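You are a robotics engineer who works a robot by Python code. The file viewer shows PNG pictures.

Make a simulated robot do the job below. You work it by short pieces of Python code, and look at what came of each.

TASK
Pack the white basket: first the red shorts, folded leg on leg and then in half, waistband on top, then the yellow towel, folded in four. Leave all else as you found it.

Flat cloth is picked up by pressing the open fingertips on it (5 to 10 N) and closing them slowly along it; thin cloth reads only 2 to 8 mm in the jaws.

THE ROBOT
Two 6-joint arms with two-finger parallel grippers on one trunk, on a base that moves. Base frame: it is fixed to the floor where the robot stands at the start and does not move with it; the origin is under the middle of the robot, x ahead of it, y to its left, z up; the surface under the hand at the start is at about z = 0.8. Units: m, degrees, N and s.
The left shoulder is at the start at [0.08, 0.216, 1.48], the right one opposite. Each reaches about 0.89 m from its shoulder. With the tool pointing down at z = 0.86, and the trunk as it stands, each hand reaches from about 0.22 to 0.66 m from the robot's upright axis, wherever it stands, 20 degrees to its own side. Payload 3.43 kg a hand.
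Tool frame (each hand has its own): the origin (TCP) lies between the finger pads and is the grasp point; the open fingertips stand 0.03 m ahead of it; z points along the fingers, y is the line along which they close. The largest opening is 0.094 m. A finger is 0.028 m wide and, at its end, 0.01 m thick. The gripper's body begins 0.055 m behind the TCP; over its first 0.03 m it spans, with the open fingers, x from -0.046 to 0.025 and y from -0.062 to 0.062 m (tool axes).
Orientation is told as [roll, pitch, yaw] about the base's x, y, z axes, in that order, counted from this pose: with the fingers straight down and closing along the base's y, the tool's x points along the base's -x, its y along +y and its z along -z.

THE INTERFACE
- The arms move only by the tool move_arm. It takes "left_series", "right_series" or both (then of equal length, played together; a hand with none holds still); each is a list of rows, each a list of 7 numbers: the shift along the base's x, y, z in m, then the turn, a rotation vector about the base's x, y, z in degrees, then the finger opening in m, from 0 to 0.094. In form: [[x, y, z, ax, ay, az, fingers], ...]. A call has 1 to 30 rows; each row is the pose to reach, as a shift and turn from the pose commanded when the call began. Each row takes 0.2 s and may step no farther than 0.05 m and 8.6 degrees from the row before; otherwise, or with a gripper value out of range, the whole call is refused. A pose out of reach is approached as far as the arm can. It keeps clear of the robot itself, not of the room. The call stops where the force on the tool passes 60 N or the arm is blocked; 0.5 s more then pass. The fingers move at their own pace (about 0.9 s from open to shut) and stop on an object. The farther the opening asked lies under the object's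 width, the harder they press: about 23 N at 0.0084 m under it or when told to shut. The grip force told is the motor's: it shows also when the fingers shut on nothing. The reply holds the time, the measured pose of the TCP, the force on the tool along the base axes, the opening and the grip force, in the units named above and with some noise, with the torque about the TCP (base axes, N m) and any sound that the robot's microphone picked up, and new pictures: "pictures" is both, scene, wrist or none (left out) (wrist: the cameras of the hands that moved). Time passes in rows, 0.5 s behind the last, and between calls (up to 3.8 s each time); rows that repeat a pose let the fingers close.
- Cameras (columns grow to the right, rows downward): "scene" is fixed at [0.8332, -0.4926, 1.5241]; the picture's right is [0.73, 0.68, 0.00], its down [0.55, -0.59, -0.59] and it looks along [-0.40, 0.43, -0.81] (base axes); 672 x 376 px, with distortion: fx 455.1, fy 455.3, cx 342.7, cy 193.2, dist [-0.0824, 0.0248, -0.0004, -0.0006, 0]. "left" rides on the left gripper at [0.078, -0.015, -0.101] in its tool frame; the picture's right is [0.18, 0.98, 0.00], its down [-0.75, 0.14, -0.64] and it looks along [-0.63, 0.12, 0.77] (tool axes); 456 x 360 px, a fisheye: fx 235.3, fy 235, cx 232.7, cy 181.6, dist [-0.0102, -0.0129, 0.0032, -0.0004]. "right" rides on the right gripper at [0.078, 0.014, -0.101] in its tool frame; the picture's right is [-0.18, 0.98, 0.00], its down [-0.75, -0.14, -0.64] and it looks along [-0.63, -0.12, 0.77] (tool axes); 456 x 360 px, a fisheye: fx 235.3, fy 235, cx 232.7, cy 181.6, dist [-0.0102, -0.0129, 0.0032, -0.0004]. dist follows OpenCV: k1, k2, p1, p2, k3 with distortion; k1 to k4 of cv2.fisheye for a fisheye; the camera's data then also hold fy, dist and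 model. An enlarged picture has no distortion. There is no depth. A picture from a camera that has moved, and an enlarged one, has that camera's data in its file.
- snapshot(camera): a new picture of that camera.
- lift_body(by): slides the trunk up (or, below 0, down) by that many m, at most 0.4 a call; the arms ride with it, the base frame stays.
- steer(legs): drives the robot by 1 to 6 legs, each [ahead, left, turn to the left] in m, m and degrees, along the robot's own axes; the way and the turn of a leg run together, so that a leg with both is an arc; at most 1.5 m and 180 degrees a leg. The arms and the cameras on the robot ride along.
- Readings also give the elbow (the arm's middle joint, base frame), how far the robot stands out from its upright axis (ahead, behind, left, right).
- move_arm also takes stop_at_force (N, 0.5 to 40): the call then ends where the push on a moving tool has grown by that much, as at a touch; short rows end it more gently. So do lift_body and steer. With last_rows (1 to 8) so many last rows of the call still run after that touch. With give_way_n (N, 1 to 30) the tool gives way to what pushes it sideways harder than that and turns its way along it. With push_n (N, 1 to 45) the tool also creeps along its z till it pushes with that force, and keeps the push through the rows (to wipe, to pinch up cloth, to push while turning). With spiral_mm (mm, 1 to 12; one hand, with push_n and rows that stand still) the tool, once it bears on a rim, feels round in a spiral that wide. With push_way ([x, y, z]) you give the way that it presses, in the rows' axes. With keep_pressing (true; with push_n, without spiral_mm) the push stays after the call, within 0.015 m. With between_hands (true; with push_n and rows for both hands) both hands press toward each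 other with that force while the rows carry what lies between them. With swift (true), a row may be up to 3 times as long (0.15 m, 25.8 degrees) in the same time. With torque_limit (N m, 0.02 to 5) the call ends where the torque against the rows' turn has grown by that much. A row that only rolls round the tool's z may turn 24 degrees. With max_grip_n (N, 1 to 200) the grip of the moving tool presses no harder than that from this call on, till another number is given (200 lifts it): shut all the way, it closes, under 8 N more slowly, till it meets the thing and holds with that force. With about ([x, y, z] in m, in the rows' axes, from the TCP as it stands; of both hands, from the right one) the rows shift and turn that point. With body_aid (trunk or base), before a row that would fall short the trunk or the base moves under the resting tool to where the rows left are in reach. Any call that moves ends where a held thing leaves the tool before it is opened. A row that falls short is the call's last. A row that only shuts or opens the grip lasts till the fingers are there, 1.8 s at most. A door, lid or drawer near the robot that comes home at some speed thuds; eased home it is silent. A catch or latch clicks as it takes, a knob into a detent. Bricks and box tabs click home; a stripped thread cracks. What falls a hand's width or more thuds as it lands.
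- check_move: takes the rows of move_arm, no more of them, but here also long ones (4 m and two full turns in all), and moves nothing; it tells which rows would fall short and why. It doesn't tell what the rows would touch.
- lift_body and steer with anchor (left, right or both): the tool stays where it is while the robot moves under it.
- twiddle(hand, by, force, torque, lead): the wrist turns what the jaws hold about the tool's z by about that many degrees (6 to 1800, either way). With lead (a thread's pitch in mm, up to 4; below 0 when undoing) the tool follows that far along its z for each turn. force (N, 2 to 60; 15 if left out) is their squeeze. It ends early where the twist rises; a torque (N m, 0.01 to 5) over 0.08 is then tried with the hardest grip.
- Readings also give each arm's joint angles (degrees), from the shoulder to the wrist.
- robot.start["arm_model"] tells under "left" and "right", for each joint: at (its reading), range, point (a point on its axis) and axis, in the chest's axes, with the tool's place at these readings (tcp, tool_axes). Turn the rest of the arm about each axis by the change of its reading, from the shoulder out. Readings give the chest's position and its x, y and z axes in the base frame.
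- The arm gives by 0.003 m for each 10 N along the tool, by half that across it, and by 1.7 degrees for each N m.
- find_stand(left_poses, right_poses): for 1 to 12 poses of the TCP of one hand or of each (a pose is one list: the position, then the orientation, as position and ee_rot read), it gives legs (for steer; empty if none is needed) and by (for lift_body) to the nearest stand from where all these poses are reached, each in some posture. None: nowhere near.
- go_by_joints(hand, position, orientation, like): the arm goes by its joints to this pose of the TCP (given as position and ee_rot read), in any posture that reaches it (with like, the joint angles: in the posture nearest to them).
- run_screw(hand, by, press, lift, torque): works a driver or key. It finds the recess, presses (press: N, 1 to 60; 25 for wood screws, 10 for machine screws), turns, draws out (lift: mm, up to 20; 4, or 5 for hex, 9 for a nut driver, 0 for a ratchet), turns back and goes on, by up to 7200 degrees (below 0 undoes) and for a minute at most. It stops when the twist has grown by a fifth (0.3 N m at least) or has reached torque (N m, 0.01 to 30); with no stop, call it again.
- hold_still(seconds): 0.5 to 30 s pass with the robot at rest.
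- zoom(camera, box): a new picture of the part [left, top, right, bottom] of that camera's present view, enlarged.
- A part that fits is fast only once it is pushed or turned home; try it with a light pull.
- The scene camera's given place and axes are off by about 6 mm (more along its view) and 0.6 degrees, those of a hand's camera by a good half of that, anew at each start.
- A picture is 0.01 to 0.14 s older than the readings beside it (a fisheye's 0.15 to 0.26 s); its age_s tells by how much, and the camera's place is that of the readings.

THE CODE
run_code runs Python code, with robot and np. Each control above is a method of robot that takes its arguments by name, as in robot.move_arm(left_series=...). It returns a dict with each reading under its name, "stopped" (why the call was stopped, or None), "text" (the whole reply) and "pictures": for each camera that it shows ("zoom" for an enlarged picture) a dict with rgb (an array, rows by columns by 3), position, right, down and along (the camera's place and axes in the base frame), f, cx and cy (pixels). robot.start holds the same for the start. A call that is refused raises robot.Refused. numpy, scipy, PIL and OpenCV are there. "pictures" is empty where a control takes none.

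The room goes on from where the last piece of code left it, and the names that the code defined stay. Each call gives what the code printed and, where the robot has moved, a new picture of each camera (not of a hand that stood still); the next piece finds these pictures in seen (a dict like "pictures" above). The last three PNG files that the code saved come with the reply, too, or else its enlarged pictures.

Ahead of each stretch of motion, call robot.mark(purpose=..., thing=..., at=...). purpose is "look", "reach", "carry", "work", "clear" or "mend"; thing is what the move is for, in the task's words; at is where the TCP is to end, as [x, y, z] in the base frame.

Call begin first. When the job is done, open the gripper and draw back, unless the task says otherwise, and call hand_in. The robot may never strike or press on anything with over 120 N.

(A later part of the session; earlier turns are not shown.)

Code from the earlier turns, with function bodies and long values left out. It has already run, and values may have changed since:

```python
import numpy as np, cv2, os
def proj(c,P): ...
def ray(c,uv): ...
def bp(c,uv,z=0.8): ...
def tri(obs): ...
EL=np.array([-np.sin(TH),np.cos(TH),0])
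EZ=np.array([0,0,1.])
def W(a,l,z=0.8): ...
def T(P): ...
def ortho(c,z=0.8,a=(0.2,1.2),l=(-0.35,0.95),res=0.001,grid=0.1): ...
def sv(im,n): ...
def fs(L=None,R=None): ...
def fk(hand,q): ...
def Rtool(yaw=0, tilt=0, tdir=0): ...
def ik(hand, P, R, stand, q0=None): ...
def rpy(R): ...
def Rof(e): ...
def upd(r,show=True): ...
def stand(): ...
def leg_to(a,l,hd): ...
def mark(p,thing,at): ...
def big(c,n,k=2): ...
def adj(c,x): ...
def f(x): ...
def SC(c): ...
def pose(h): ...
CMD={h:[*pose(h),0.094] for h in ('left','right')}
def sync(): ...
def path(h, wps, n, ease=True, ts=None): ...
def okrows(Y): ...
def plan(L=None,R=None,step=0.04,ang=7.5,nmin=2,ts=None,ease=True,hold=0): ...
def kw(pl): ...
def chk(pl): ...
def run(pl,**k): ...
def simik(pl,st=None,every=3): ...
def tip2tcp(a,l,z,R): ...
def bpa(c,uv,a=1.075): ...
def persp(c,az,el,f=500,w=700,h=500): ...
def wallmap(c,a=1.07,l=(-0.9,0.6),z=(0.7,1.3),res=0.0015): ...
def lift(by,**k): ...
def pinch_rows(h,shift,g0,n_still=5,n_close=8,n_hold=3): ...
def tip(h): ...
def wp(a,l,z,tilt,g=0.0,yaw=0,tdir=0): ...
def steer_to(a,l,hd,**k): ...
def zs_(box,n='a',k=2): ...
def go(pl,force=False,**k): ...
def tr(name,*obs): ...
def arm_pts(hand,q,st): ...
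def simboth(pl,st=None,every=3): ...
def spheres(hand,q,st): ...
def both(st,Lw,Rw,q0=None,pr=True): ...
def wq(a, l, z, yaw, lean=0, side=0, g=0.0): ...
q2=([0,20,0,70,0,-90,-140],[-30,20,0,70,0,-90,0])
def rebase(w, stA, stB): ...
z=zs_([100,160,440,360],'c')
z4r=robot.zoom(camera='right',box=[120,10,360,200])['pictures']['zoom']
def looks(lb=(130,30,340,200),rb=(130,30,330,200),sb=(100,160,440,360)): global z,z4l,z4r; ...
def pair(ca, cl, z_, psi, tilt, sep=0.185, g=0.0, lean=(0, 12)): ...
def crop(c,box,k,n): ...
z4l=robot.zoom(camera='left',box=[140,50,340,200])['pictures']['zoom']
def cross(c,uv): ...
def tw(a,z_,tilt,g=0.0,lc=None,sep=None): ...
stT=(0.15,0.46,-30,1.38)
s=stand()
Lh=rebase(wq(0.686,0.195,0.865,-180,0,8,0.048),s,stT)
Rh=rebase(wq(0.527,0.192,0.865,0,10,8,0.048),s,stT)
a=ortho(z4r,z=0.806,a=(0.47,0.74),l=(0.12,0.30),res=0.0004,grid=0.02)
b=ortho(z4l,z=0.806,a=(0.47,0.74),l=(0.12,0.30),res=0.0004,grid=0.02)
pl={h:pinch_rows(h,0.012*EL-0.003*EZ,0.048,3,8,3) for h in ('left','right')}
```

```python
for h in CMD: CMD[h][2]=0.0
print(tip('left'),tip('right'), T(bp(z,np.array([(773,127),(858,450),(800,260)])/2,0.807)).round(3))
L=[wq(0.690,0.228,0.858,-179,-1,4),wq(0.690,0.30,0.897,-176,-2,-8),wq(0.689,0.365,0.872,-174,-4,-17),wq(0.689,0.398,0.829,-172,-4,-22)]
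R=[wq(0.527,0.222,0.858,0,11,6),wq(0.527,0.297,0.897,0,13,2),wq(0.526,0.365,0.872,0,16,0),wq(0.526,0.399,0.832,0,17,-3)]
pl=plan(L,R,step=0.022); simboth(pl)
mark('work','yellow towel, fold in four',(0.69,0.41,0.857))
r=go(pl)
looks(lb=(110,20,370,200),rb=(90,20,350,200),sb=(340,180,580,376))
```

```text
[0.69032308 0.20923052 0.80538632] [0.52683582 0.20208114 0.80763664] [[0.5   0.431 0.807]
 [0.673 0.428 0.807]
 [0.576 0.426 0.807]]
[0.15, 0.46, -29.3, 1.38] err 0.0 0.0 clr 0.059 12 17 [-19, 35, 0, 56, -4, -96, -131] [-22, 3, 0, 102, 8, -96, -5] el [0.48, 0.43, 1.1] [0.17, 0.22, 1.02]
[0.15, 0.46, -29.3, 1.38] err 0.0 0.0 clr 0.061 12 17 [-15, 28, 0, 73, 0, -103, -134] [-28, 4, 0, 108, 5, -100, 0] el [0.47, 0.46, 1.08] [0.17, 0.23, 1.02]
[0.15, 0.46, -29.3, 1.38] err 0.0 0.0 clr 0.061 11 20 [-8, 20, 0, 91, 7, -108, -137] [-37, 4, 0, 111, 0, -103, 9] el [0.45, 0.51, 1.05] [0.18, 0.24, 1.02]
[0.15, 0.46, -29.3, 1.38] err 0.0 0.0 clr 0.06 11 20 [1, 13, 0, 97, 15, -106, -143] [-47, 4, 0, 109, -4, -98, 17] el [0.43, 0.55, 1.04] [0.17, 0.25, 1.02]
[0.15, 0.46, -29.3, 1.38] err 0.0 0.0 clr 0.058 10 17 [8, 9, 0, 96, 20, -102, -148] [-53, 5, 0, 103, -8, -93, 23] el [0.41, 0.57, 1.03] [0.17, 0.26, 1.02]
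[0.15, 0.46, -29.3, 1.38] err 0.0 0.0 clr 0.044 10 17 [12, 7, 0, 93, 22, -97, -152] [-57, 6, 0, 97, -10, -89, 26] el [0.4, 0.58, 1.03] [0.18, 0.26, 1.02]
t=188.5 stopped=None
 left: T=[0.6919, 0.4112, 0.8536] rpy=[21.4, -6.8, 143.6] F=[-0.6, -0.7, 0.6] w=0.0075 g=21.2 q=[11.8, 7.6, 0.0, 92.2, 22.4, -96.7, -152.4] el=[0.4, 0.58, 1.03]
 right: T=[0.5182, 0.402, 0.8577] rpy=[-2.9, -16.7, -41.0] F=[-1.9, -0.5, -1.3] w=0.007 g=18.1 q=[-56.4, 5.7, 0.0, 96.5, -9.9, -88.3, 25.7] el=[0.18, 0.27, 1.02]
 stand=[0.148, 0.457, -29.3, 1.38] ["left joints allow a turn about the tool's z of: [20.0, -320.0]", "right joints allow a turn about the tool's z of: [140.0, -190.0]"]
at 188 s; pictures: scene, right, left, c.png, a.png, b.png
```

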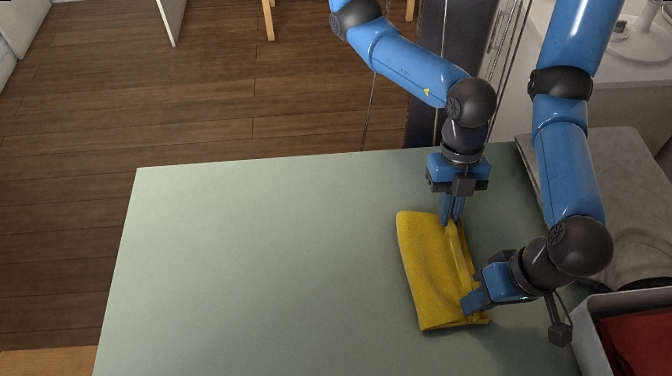

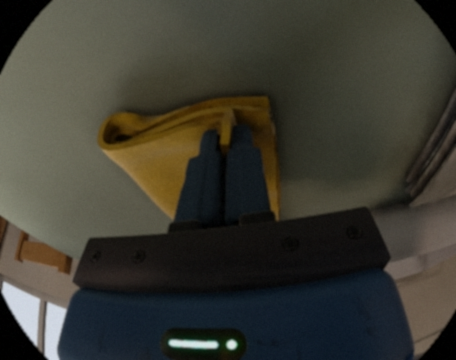

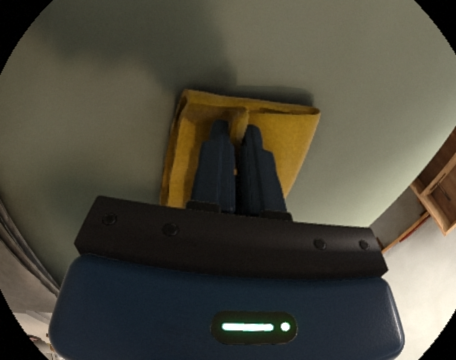

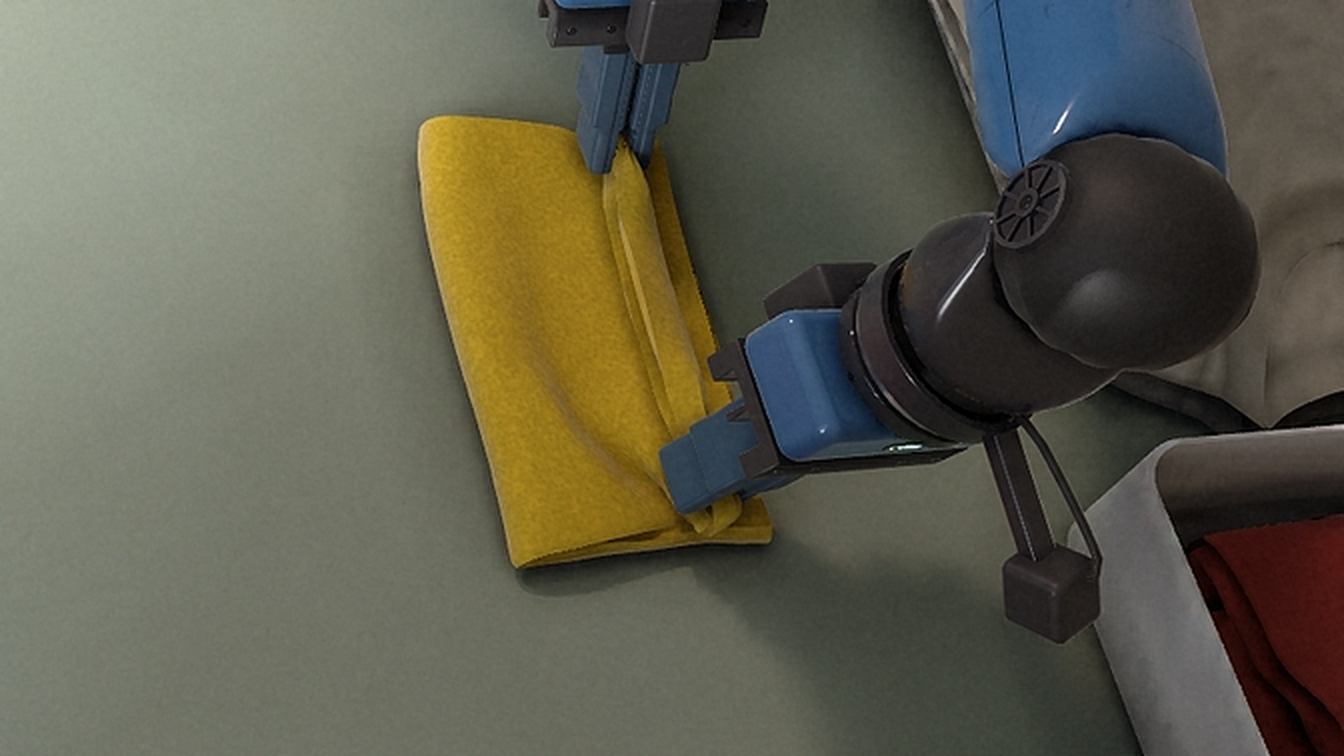

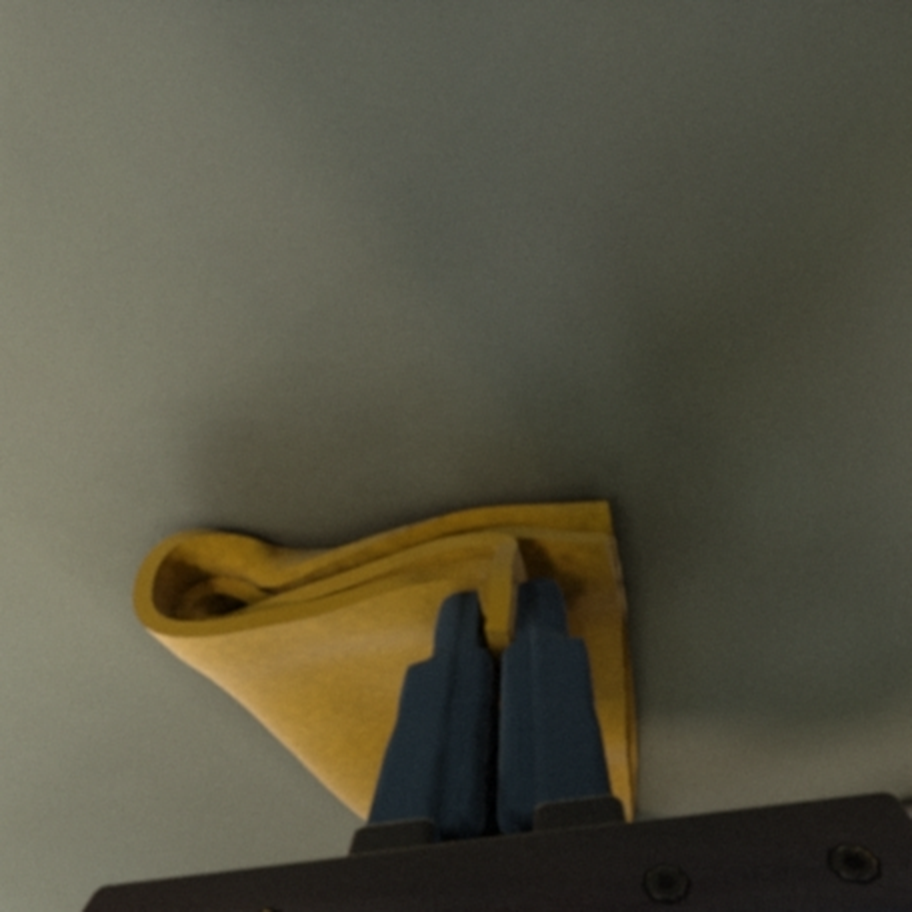

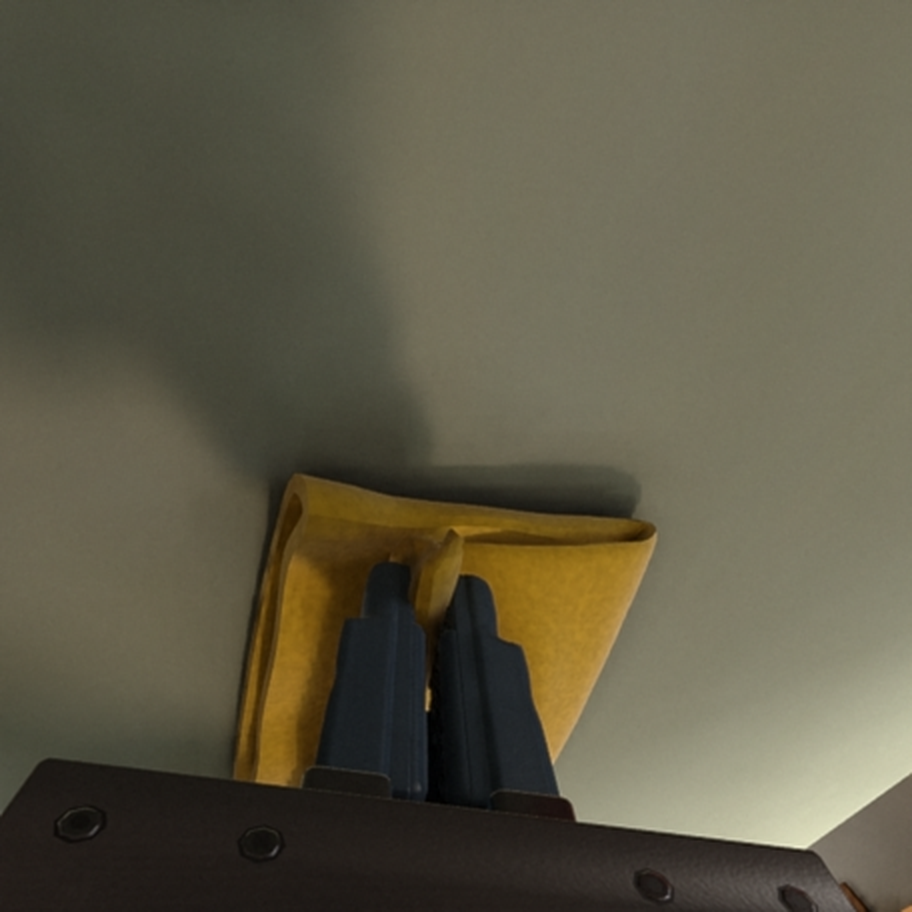

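```python
mark('clear','yellow towel',(0.685,0.42,0.90))
L=[wq(0.689,0.416,0.842,-172,-4,-21,0.035),wq(0.687,0.415,0.88,-174,-3,-14,0.045),wq(0.68,0.335,0.885,-180,0,8,0.056)]
R=[wq(0.526,0.417,0.845,0,17,-2,0.035),wq(0.527,0.415,0.882,0,17,2,0.045),wq(0.535,0.335,0.885,0,16,8,0.056)]
pl=plan(L,R,step=0.025,ts=[0,0.25,0.5,1])
for h in pl:
    pl[h][:,6]=np.maximum(pl[h][:,6],0.034)
    pl[h]=np.vstack([[0,0,0,0,0,0,0.032],pl[h]])
simboth(pl,every=2)
r=go(pl)
looks(lb=(110,20,370,200),rb=(90,20,350,200),sb=(340,180,580,376))
a=ortho(z4r,z=0.812,a=(0.47,0.74),l=(0.26,0.47),res=0.0004,grid=0.02); b=ortho(z4l,z=0.812,a=(0.47,0.74),l=(0.26,0.47),res=0.0004,grid=0.02)
sv(np.hstack([a,b]),'c')
```

```text
[0.15, 0.46, -29.3, 1.38] err 0.0 0.0 clr 0.041 10 17 [13, 7, 0, 94, 22, -98, -153] [-58, 6, 0, 97, -10, -89, 27] el [0.4, 0.58, 1.02] [0.18, 0.27, 1.02]
[0.15, 0.46, -29.3, 1.38] err 0.0 0.0 clr 0.039 10 17 [14, 7, 0, 97, 22, -101, -153] [-59, 7, 0, 98, -10, -91, 28] el [0.4, 0.58, 1.02] [0.18, 0.27, 1.02]
[0.15, 0.46, -29.3, 1.38] err 0.0 0.0 clr 0.031 10 20 [10, 8, 0, 103, 15, -109, -150] [-56, 7, 0, 105, -6, -95, 26] el [0.41, 0.58, 1.03] [0.18, 0.27, 1.02]
[0.15, 0.46, -29.3, 1.38] err 0.0 0.0 clr 0.029 10 20 [1, 12, 0, 101, 5, -111, -147] [-51, 5, 0, 107, -1, -95, 22] el [0.42, 0.55, 1.03] [0.18, 0.26, 1.02]
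[0.15, 0.46, -29.3, 1.38] err 0.0 0.0 clr 0.03 11 20 [-8, 17, 0, 93, -4, -113, -143] [-44, 4, 0, 109, 3, -95, 16] el [0.44, 0.52, 1.04] [0.17, 0.24, 1.02]
[0.15, 0.46, -29.3, 1.38] err 0.0 0.0 clr 0.029 11 20 [-11, 19, 0, 89, -7, -114, -142] [-41, 3, 0, 109, 4, -95, 14] el [0.44, 0.5, 1.05] [0.17, 0.24, 1.02]
NOT RUN: right hand would fall short: row 3, 4, 5 (row 3: the arm would meet the robot's body; short by 0.011 m and 0.0 degrees; another posture of the arm reaches the last pose; with body_aid the robot looks for a place from which the rows are in reach)
Traceback (most recent call last):
  File "code79", line 10, in <module>
    r=go(pl)
  File "code31", line 5, in go
    print('NOT RUN:',t); raise RuntimeError('reach')
                         ^^^^^^^^^^^^^^^^^^^^^^^^^^^
RuntimeError: reach
at 188 s; pictures: scene
```

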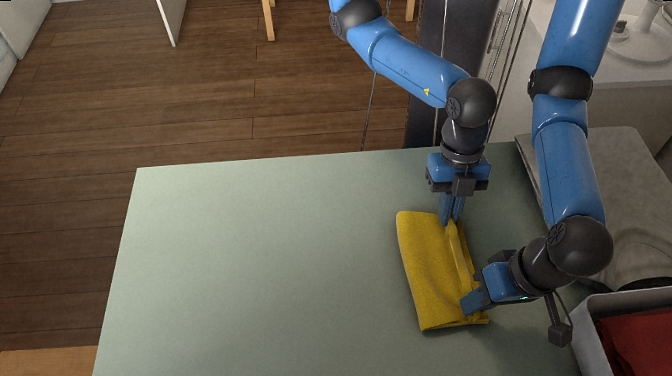

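```python
R=[wq(0.526,0.414,0.845,0,16,2,0.035),wq(0.527,0.414,0.88,0,16,6,0.045),wq(0.535,0.335,0.88,0,16,9,0.056)]
L=[wq(0.689,0.416,0.842,-172,-4,-21,0.035),wq(0.687,0.415,0.878,-174,-3,-14,0.045),wq(0.68,0.335,0.878,-180,0,8,0.056)]
pl=plan(L,R,step=0.025,ts=[0,0.25,0.5,1])
for h in pl:
    pl[h][:,6]=np.maximum(pl[h][:,6],0.034)
    pl[h]=np.vstack([[0,0,0,0,0,0,0.032],pl[h]])
r=go(pl)
looks(lb=(110,20,370,200),rb=(90,20,350,200),sb=(340,180,580,376))
a=ortho(z4r,z=0.812,a=(0.47,0.74),l=(0.26,0.47),res=0.0004,grid=0.02); b=ortho(z4l,z=0.812,a=(0.47,0.74),l=(0.26,0.47),res=0.0004,grid=0.02)
sv(np.hstack([a,b]),'c')
```

```text
t=191.7 stopped=None
 left: T=[0.6798, 0.333, 0.9052] rpy=[-8.0, -0.1, 137.5] F=[2.0, -0.4, -1.3] w=0.0555 g=0.1 q=[-11.2, 19.5, 0.0, 87.6, -6.5, -112.1, -142.2] el=[0.44, 0.51, 1.05]
 right: T=[0.5281, 0.3317, 0.9054] rpy=[9.1, -15.5, -44.2] F=[0.3, 1.3, 0.1] w=0.055 g=0.0 q=[-39.9, 3.4, 0.0, 107.7, 5.5, -94.1, 12.9] el=[0.17, 0.24, 1.02]
 stand=[0.148, 0.457, -29.3, 1.38] ["left joints allow a turn about the tool's z of: [30.0, -310.0]", "right joints allow a turn about the tool's z of: [60.0, -180.0]"]
at 192 s; pictures: scene, right, left, a.png, b.png, c.png
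```

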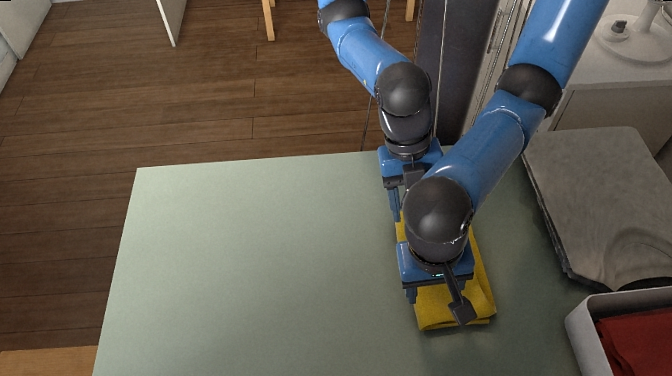

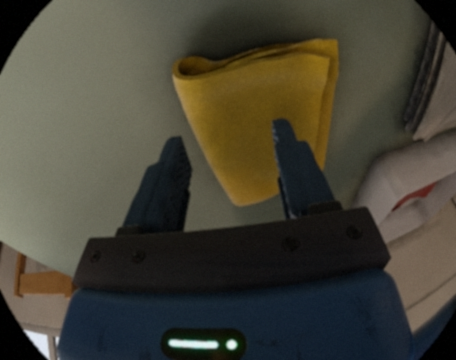

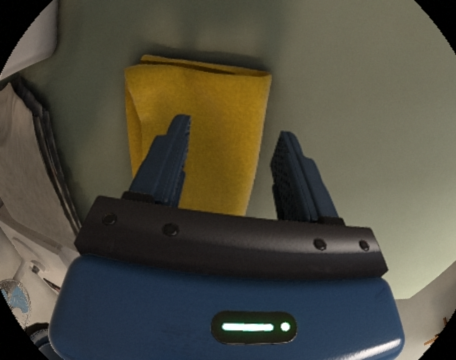

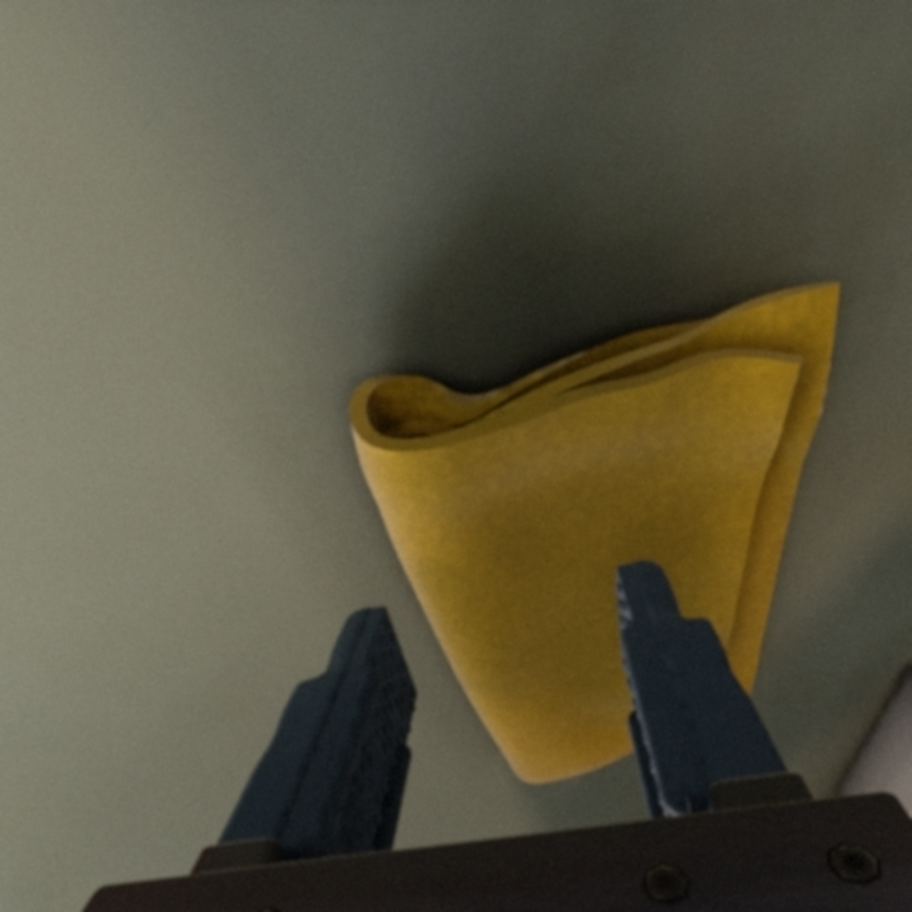

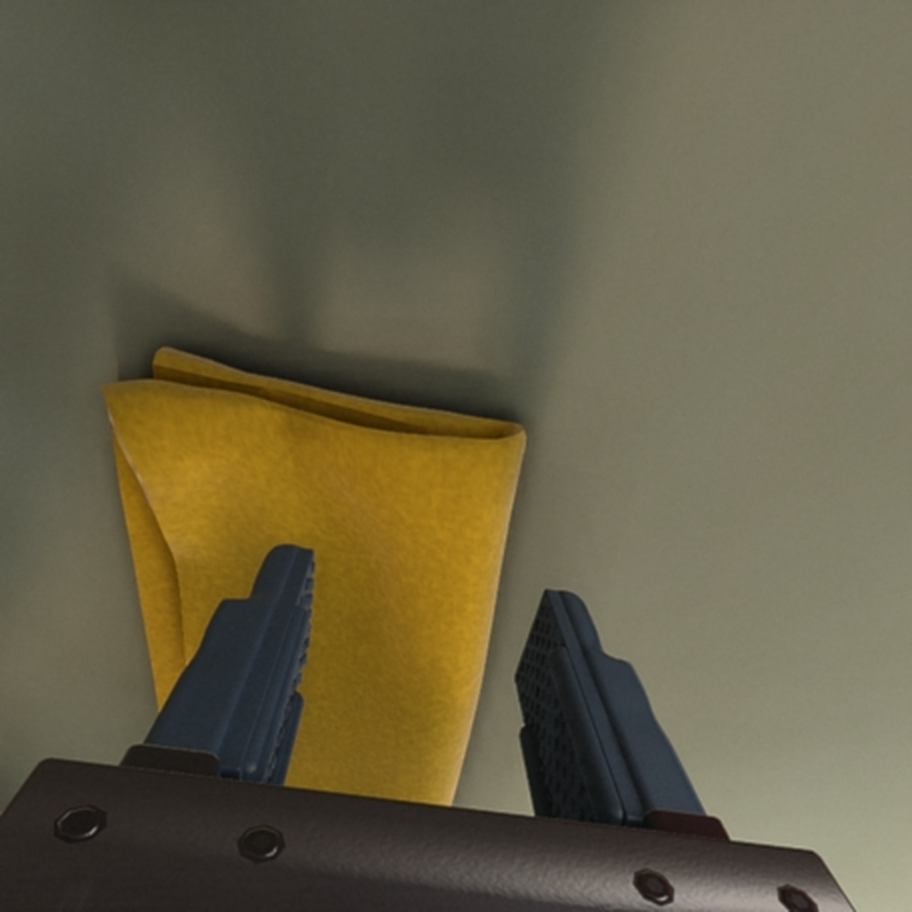

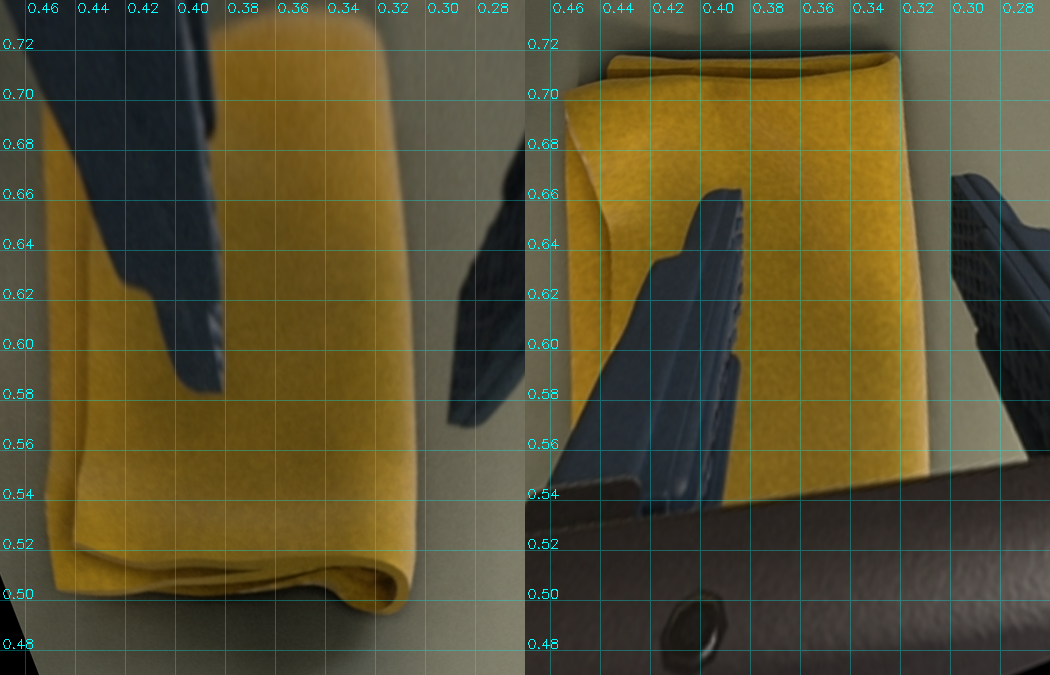

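```python
mark('reach','yellow towel, fold edge',(0.68,0.332,0.839))
pl=plan([wq(0.680,0.337,0.810,-180,0,10,0.056)],[wq(0.535,0.325,0.813,0,15,10,0.056)],step=0.02)
r=go(pl)
mark('work','yellow towel, grip the fold',(0.68,0.346,0.838))
pl={h:pinch_rows(h,0.015*EL-0.002*EZ,0.056,2,8,3) for h in ('left','right')}
r=run(pl,push_n=6,push_way=[0,0,-1])
looks(lb=(130,30,350,200),rb=(120,30,340,200),sb=(340,180,580,376))
print(tip('left'),tip('right'))
```

```text
t=193.1 stopped=None
 left: T=[0.6804, 0.3334, 0.8381] rpy=[-10.1, -0.3, 137.8] F=[1.9, -0.8, 2.9] w=0.0556 g=0.4 q=[-11.7, 19.7, 0.0, 74.8, -7.6, -101.2, -140.4] el=[0.44, 0.51, 1.05]
 right: T=[0.528, 0.3218, 0.8404] rpy=[10.5, -14.4, -44.5] F=[-2.7, 2.6, 5.8] w=0.0554 g=1.2 q=[-37.5, 2.1, 0.0, 97.4, 7.7, -83.5, 9.7] el=[0.16, 0.24, 1.02]
 stand=[0.148, 0.457, -29.3, 1.38] ["left joints allow a turn about the tool's z of: [30.0, -310.0]", "right joints allow a turn about the tool's z of: [160.0, -180.0]"]
t=195.9 stopped=None
 left: T=[0.68, 0.3472, 0.8397] rpy=[-9.9, 0.1, 137.9] F=[0.2, -2.9, 6.2] w=0.0149 g=22.5 q=[-10.4, 17.8, 0.0, 78.0, -7.9, -102.0, -141.6] el=[0.43, 0.52, 1.05]
 right: T=[0.5285, 0.3348, 0.8431] rpy=[10.7, -14.7, -44.6] F=[-3.1, -3.2, 6.6] w=0.0168 g=22.1 q=[-39.6, 2.4, 0.0, 97.5, 7.2, -83.4, 11.8] el=[0.16, 0.24, 1.02]
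 stand=[0.148, 0.457, -29.3, 1.38] ["left joints allow a turn about the tool's z of: [30.0, -310.0]", "right joints allow a turn about the tool's z of: [160.0, -180.0]"]
 resync left 0.0022
 resync right 0.0038
[0.68009725 0.35237589 0.81014677] [0.53622196 0.34006311 0.81458651]
at 196 s; pictures: scene, right, left, c.png, a.png, b.png
```

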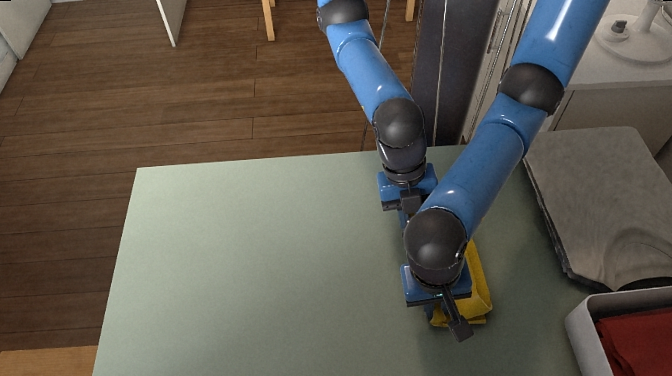

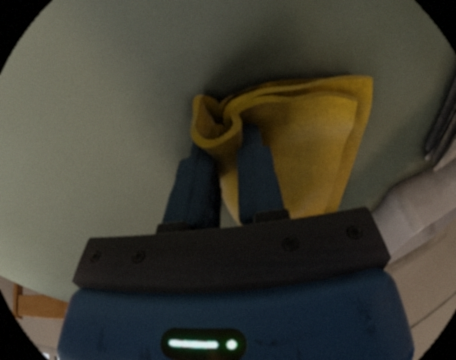

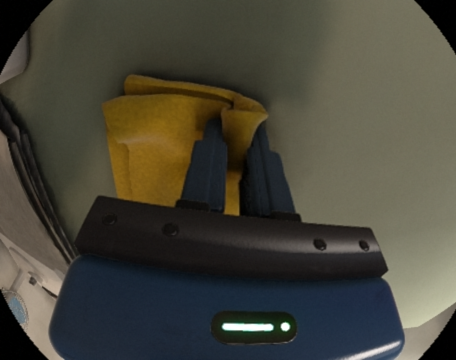

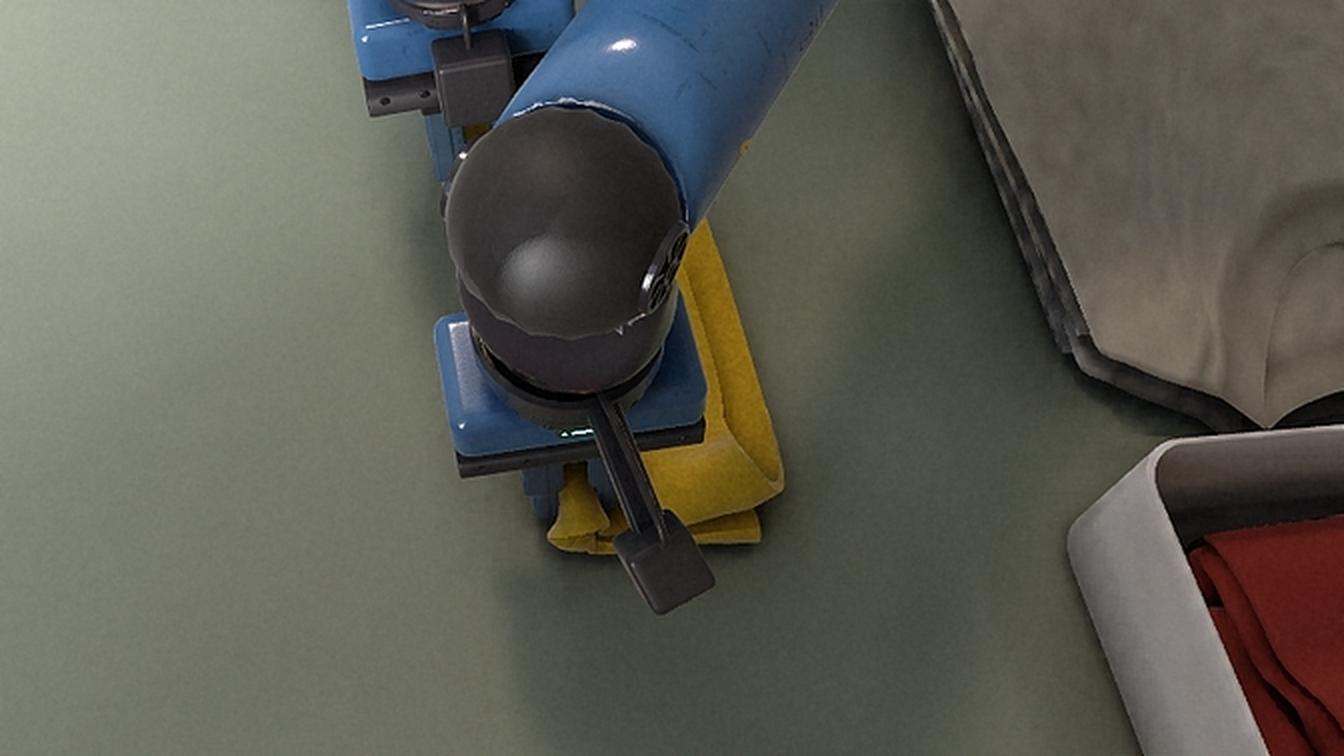

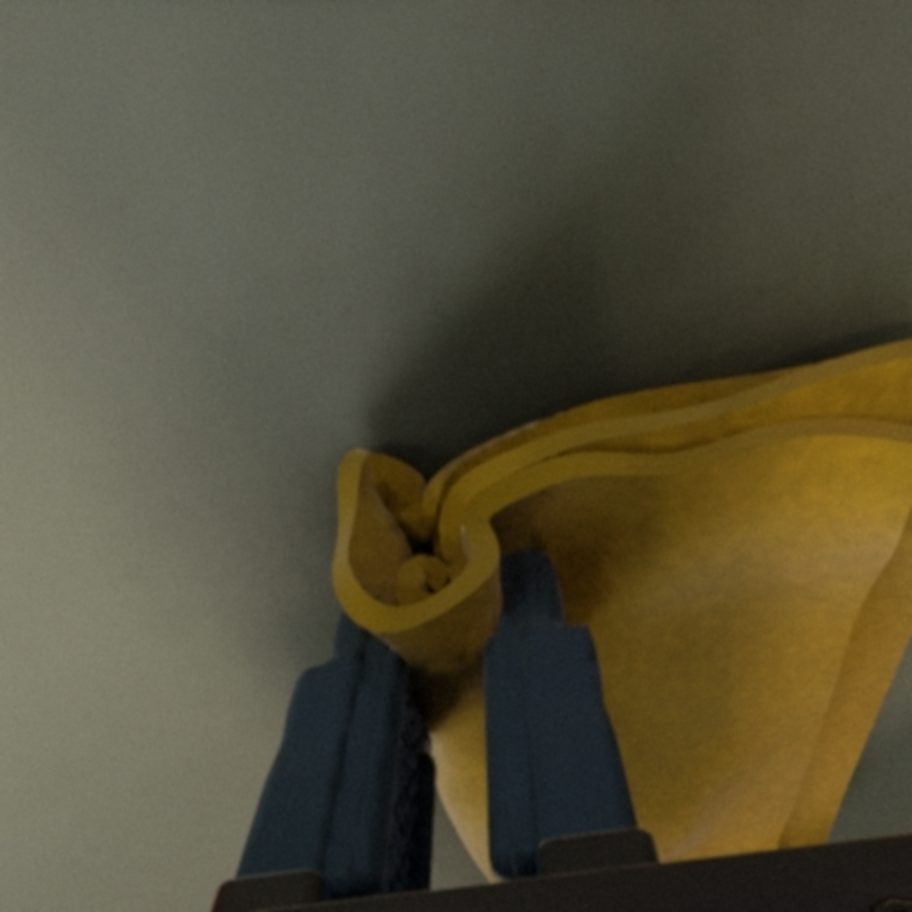

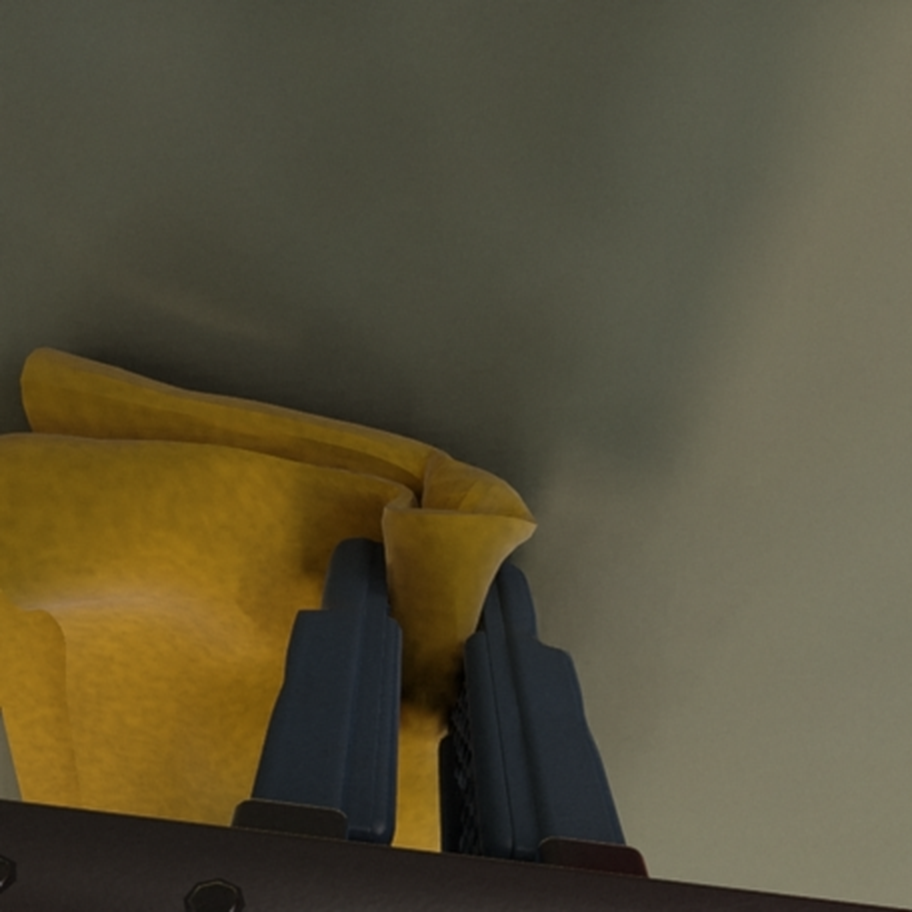

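```python
print(tip('left'),tip('right'),stand())
print(CMD)
```

```text
[0.68009725 0.35237589 0.81014677] [0.53622196 0.34006311 0.81458651] (np.float64(0.14833395842482683), np.float64(0.456512351177952), np.float64(-29.299999999999997), 1.3801)
{'left': [array([ 0.7377, -0.197 ,  0.8397]), array([[ 0.74197471, -0.66022087,  0.11654155],
       [-0.6704256 , -0.7311285 ,  0.12641455],
       [ 0.00174533, -0.17192884, -0.98510783]]), np.float64(0.0)], 'right': [array([ 0.6168, -0.1048,  0.8431]), array([[-0.68871983,  0.65639791,  0.30790709],
       [ 0.67917001,  0.73272741, -0.04287945],
       [-0.25375794,  0.17958933, -0.95044967]]), np.float64(0.0)]}
at 196 s; pictures: none, as the robot has not moved
```

```python
wp=[pair(0.608,0.345,0.87,5,-5,sep=0.144,lean=(0,15)),pair(0.61,0.345,0.95,18,12,sep=0.144,lean=(0,15)),pair(0.62,0.34,1.0,35,28,sep=0.144,lean=(0,15)),pair(0.64,0.33,1.03,48,36,sep=0.144,lean=(0,15))]
pl=plan([w[0] for w in wp],[w[1] for w in wp],step=0.03,ang=7)
print(len(pl['left']))
print(robot.check_move(**kw(pl))['text'])
simboth(pl)
looks()
```

```text
14
every row is in reach
[0.15, 0.46, -29.3, 1.38] err 0.0 0.0 clr 0.036 12 17 [-8, 16, 0, 92, -3, -112, -138] [-43, 5, 0, 107, 2, -96, 8] el [0.43, 0.52, 1.04] [0.18, 0.24, 1.02]
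[0.15, 0.46, -29.3, 1.38] err 0.001 0.0 clr 0.049 11 20 [-1, 12, 0, 110, 7, -115, -130] [-47, 8, 0, 114, -11, -107, -4] el [0.42, 0.55, 1.03] [0.2, 0.26, 1.03]
[0.15, 0.46, -29.3, 1.38] err 0.0 0.0 clr 0.064 22 22 [4, 6, 0, 124, 14, -110, -118] [-49, 9, 0, 119, -21, -107, -22] el [0.39, 0.57, 1.02] [0.2, 0.26, 1.03]
[0.15, 0.46, -29.3, 1.38] err 0.0 0.0 clr 0.065 22 22 [4, 2, 0, 132, 12, -103, -107] [-47, 8, 0, 123, -22, -101, -39] el [0.37, 0.58, 1.02] [0.2, 0.26, 1.03]
[0.15, 0.46, -29.3, 1.38] err 0.0 0.0 clr 0.065 22 22 [3, 1, 0, 135, 9, -101, -101] [-44, 9, 0, 123, -20, -98, -47] el [0.36, 0.59, 1.02] [0.2, 0.25, 1.03]
at 196 s; pictures: scene, c.png, a.png, b.png
```

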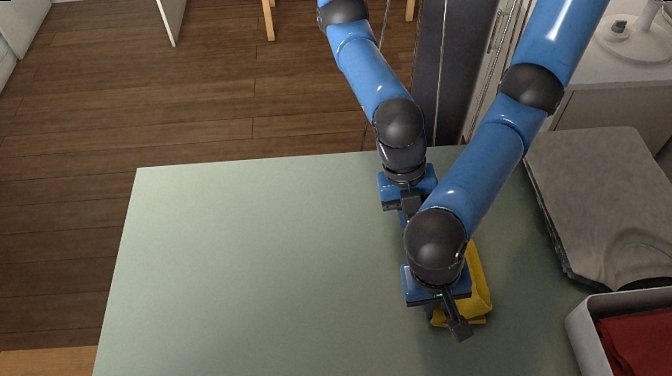

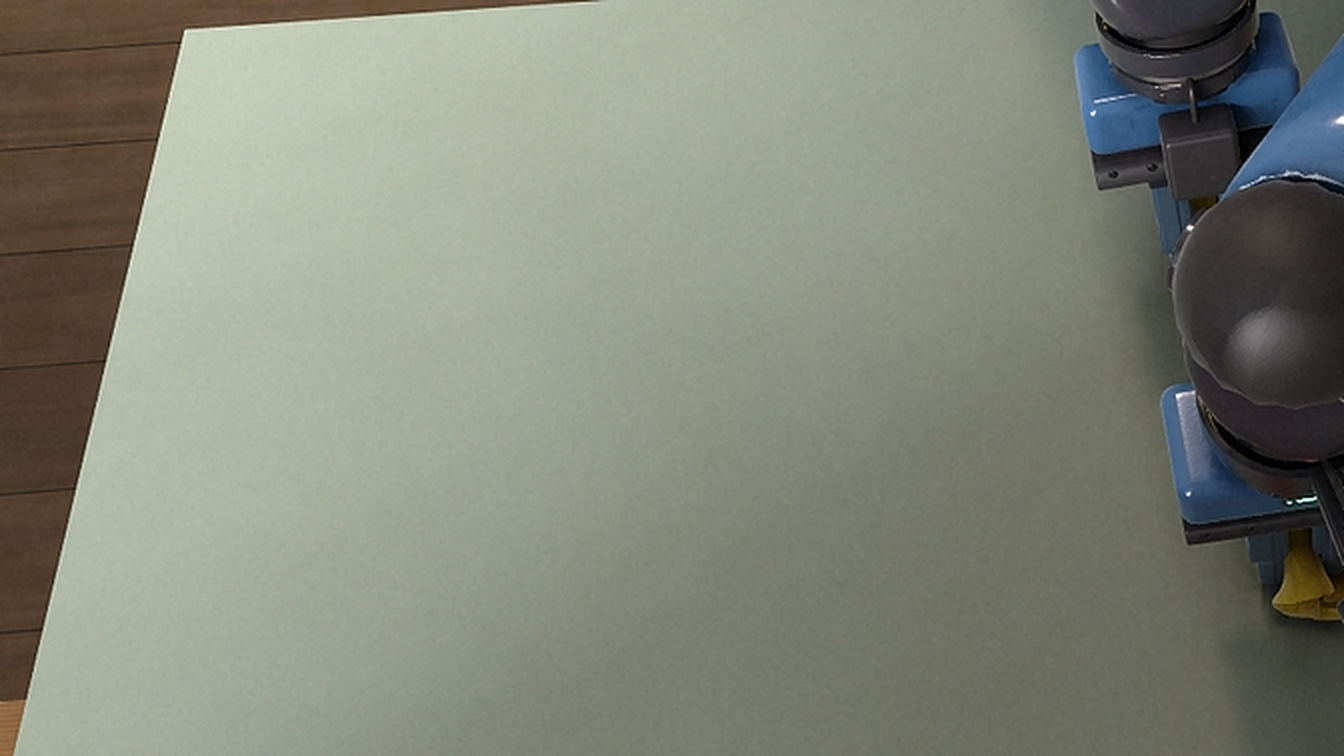

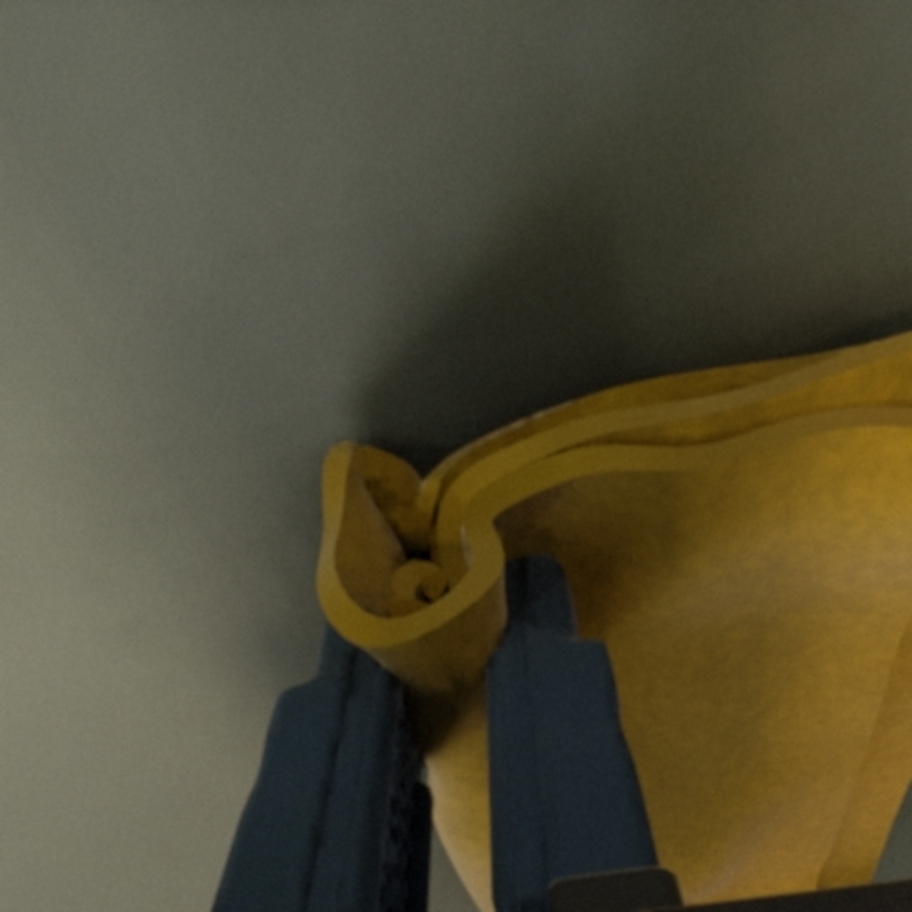

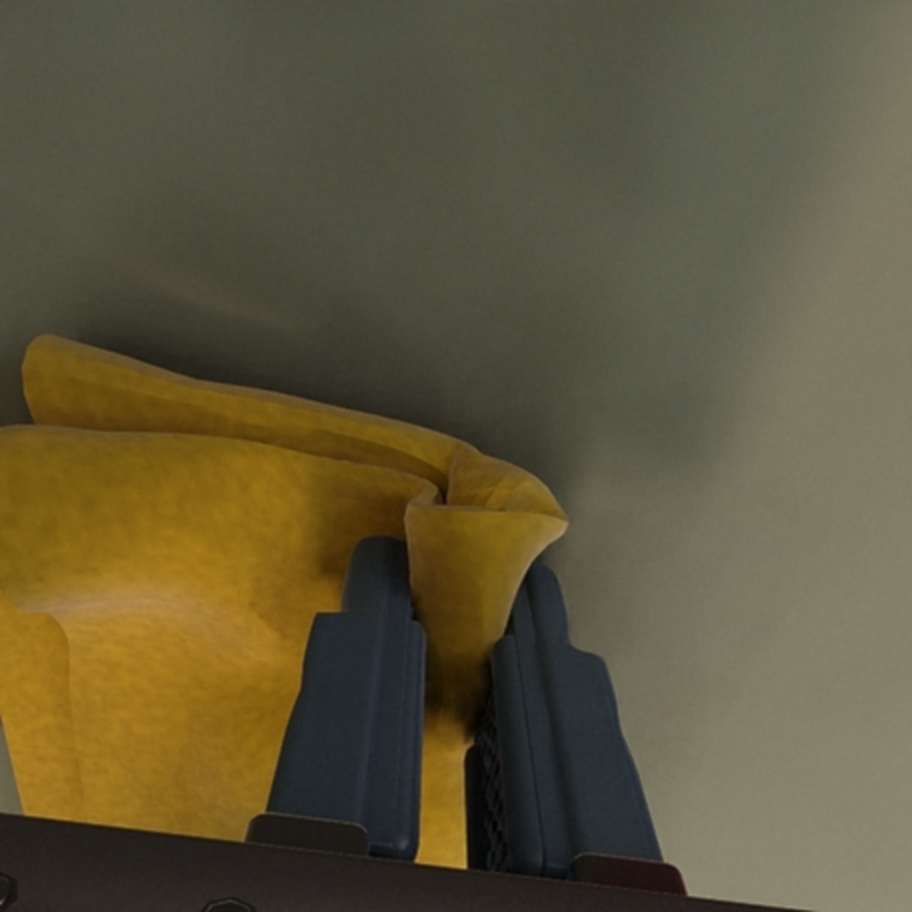

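```python
mark('carry','yellow towel',(0.64,0.33,1.05))
r=go(pl)
print(r['text'][:1200])
print(tip('left'),tip('right'),stand())
looks(lb=(60,10,400,260),rb=(60,10,400,260),sb=(300,150,560,376))
```

```text
t=199.2 stopped=None
 left: T=[0.6745, 0.3966, 1.0507] rpy=[36.0, 0.0, -174.7] F=[-1.0, -1.3, -3.1] w=0.013 g=17.8 q=[2.9, 1.1, 0.0, 133.9, 9.8, -100.0, -101.7] el=[0.36, 0.59, 1.02]
 right: T=[0.5729, 0.2833, 1.0514] rpy=[-37.3, -12.2, 14.5] F=[-1.9, 1.2, 0.1] w=0.0127 g=18.3 q=[-44.1, 8.4, 0.0, 123.4, -20.1, -97.2, -46.3] el=[0.2, 0.26, 1.03]
 stand=[0.148, 0.457, -29.3, 1.38] ["left joints allow a turn about the tool's z of: [70.0, -270.0]", "right joints allow a turn about the tool's z of: [210.0, -120.0]"]
clock: 199.2
left_position: [0.7666, -0.1566, 1.0507]
left_ee_rot: [36.0, 0.0, -174.7]
left_ft_force: [-1.0, -1.3, -3.1]
left_ft_torque: [0.26, -0.15, -0.12]
left_grip_width: 0.013
left_grasp_force: 17.8
left_joint angles: [2.9, 1.1, 0.0, 133.9, 9.8, -100.0, -101.7]
left_elbow: [0.663, 0.197, 1.019]
right_position: [0.6153, -0.1728, 1.0514]
right_ee_rot: [-37.3, -12.2, 14.5]
right_ft_force: [-1.9, 1.2, 0.1]
right_ft_torque: [-0.19, -0.41, -0.15]
right_grip_width: 0.0127
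right_grasp_force: 18.3
right_joint angles: [-44.1, 8.4, 0.0, 123.4, -20.1, -97.2, -46.3]
right_elbow: [0.318, 0.058, 1.027]
left joints allow a turn about the tool's z of: [70.0, -270.0]
right joints allow a turn about the tool's z of: [210.0, -120.0]
trunk travel left (down, up): [-0.712, 0.128]
robot x, y, heading: [0.4157, 0.2401, -71.3]
stands out: [0.52, 0.35, 0.34, 0.36]
chest position: [0.4169, 0.2437, 1.3801]
chest axes: [[0.3212, -0.947, -0.0002], [0.947, 0.3212, 0.0001], [-0.0001, -0.0003, 1.0]]
[0.68743983 0.38462068 1.02642949] [0.59082601 0.27747198 1.02807475] (np.float64(0.14826704536419094), np.float64(0.45658666566049977), np.float64(-29.299999999999997), 1.3801)
at 199 s; pictures: scene, right, left, c.png, a.png, b.png
```

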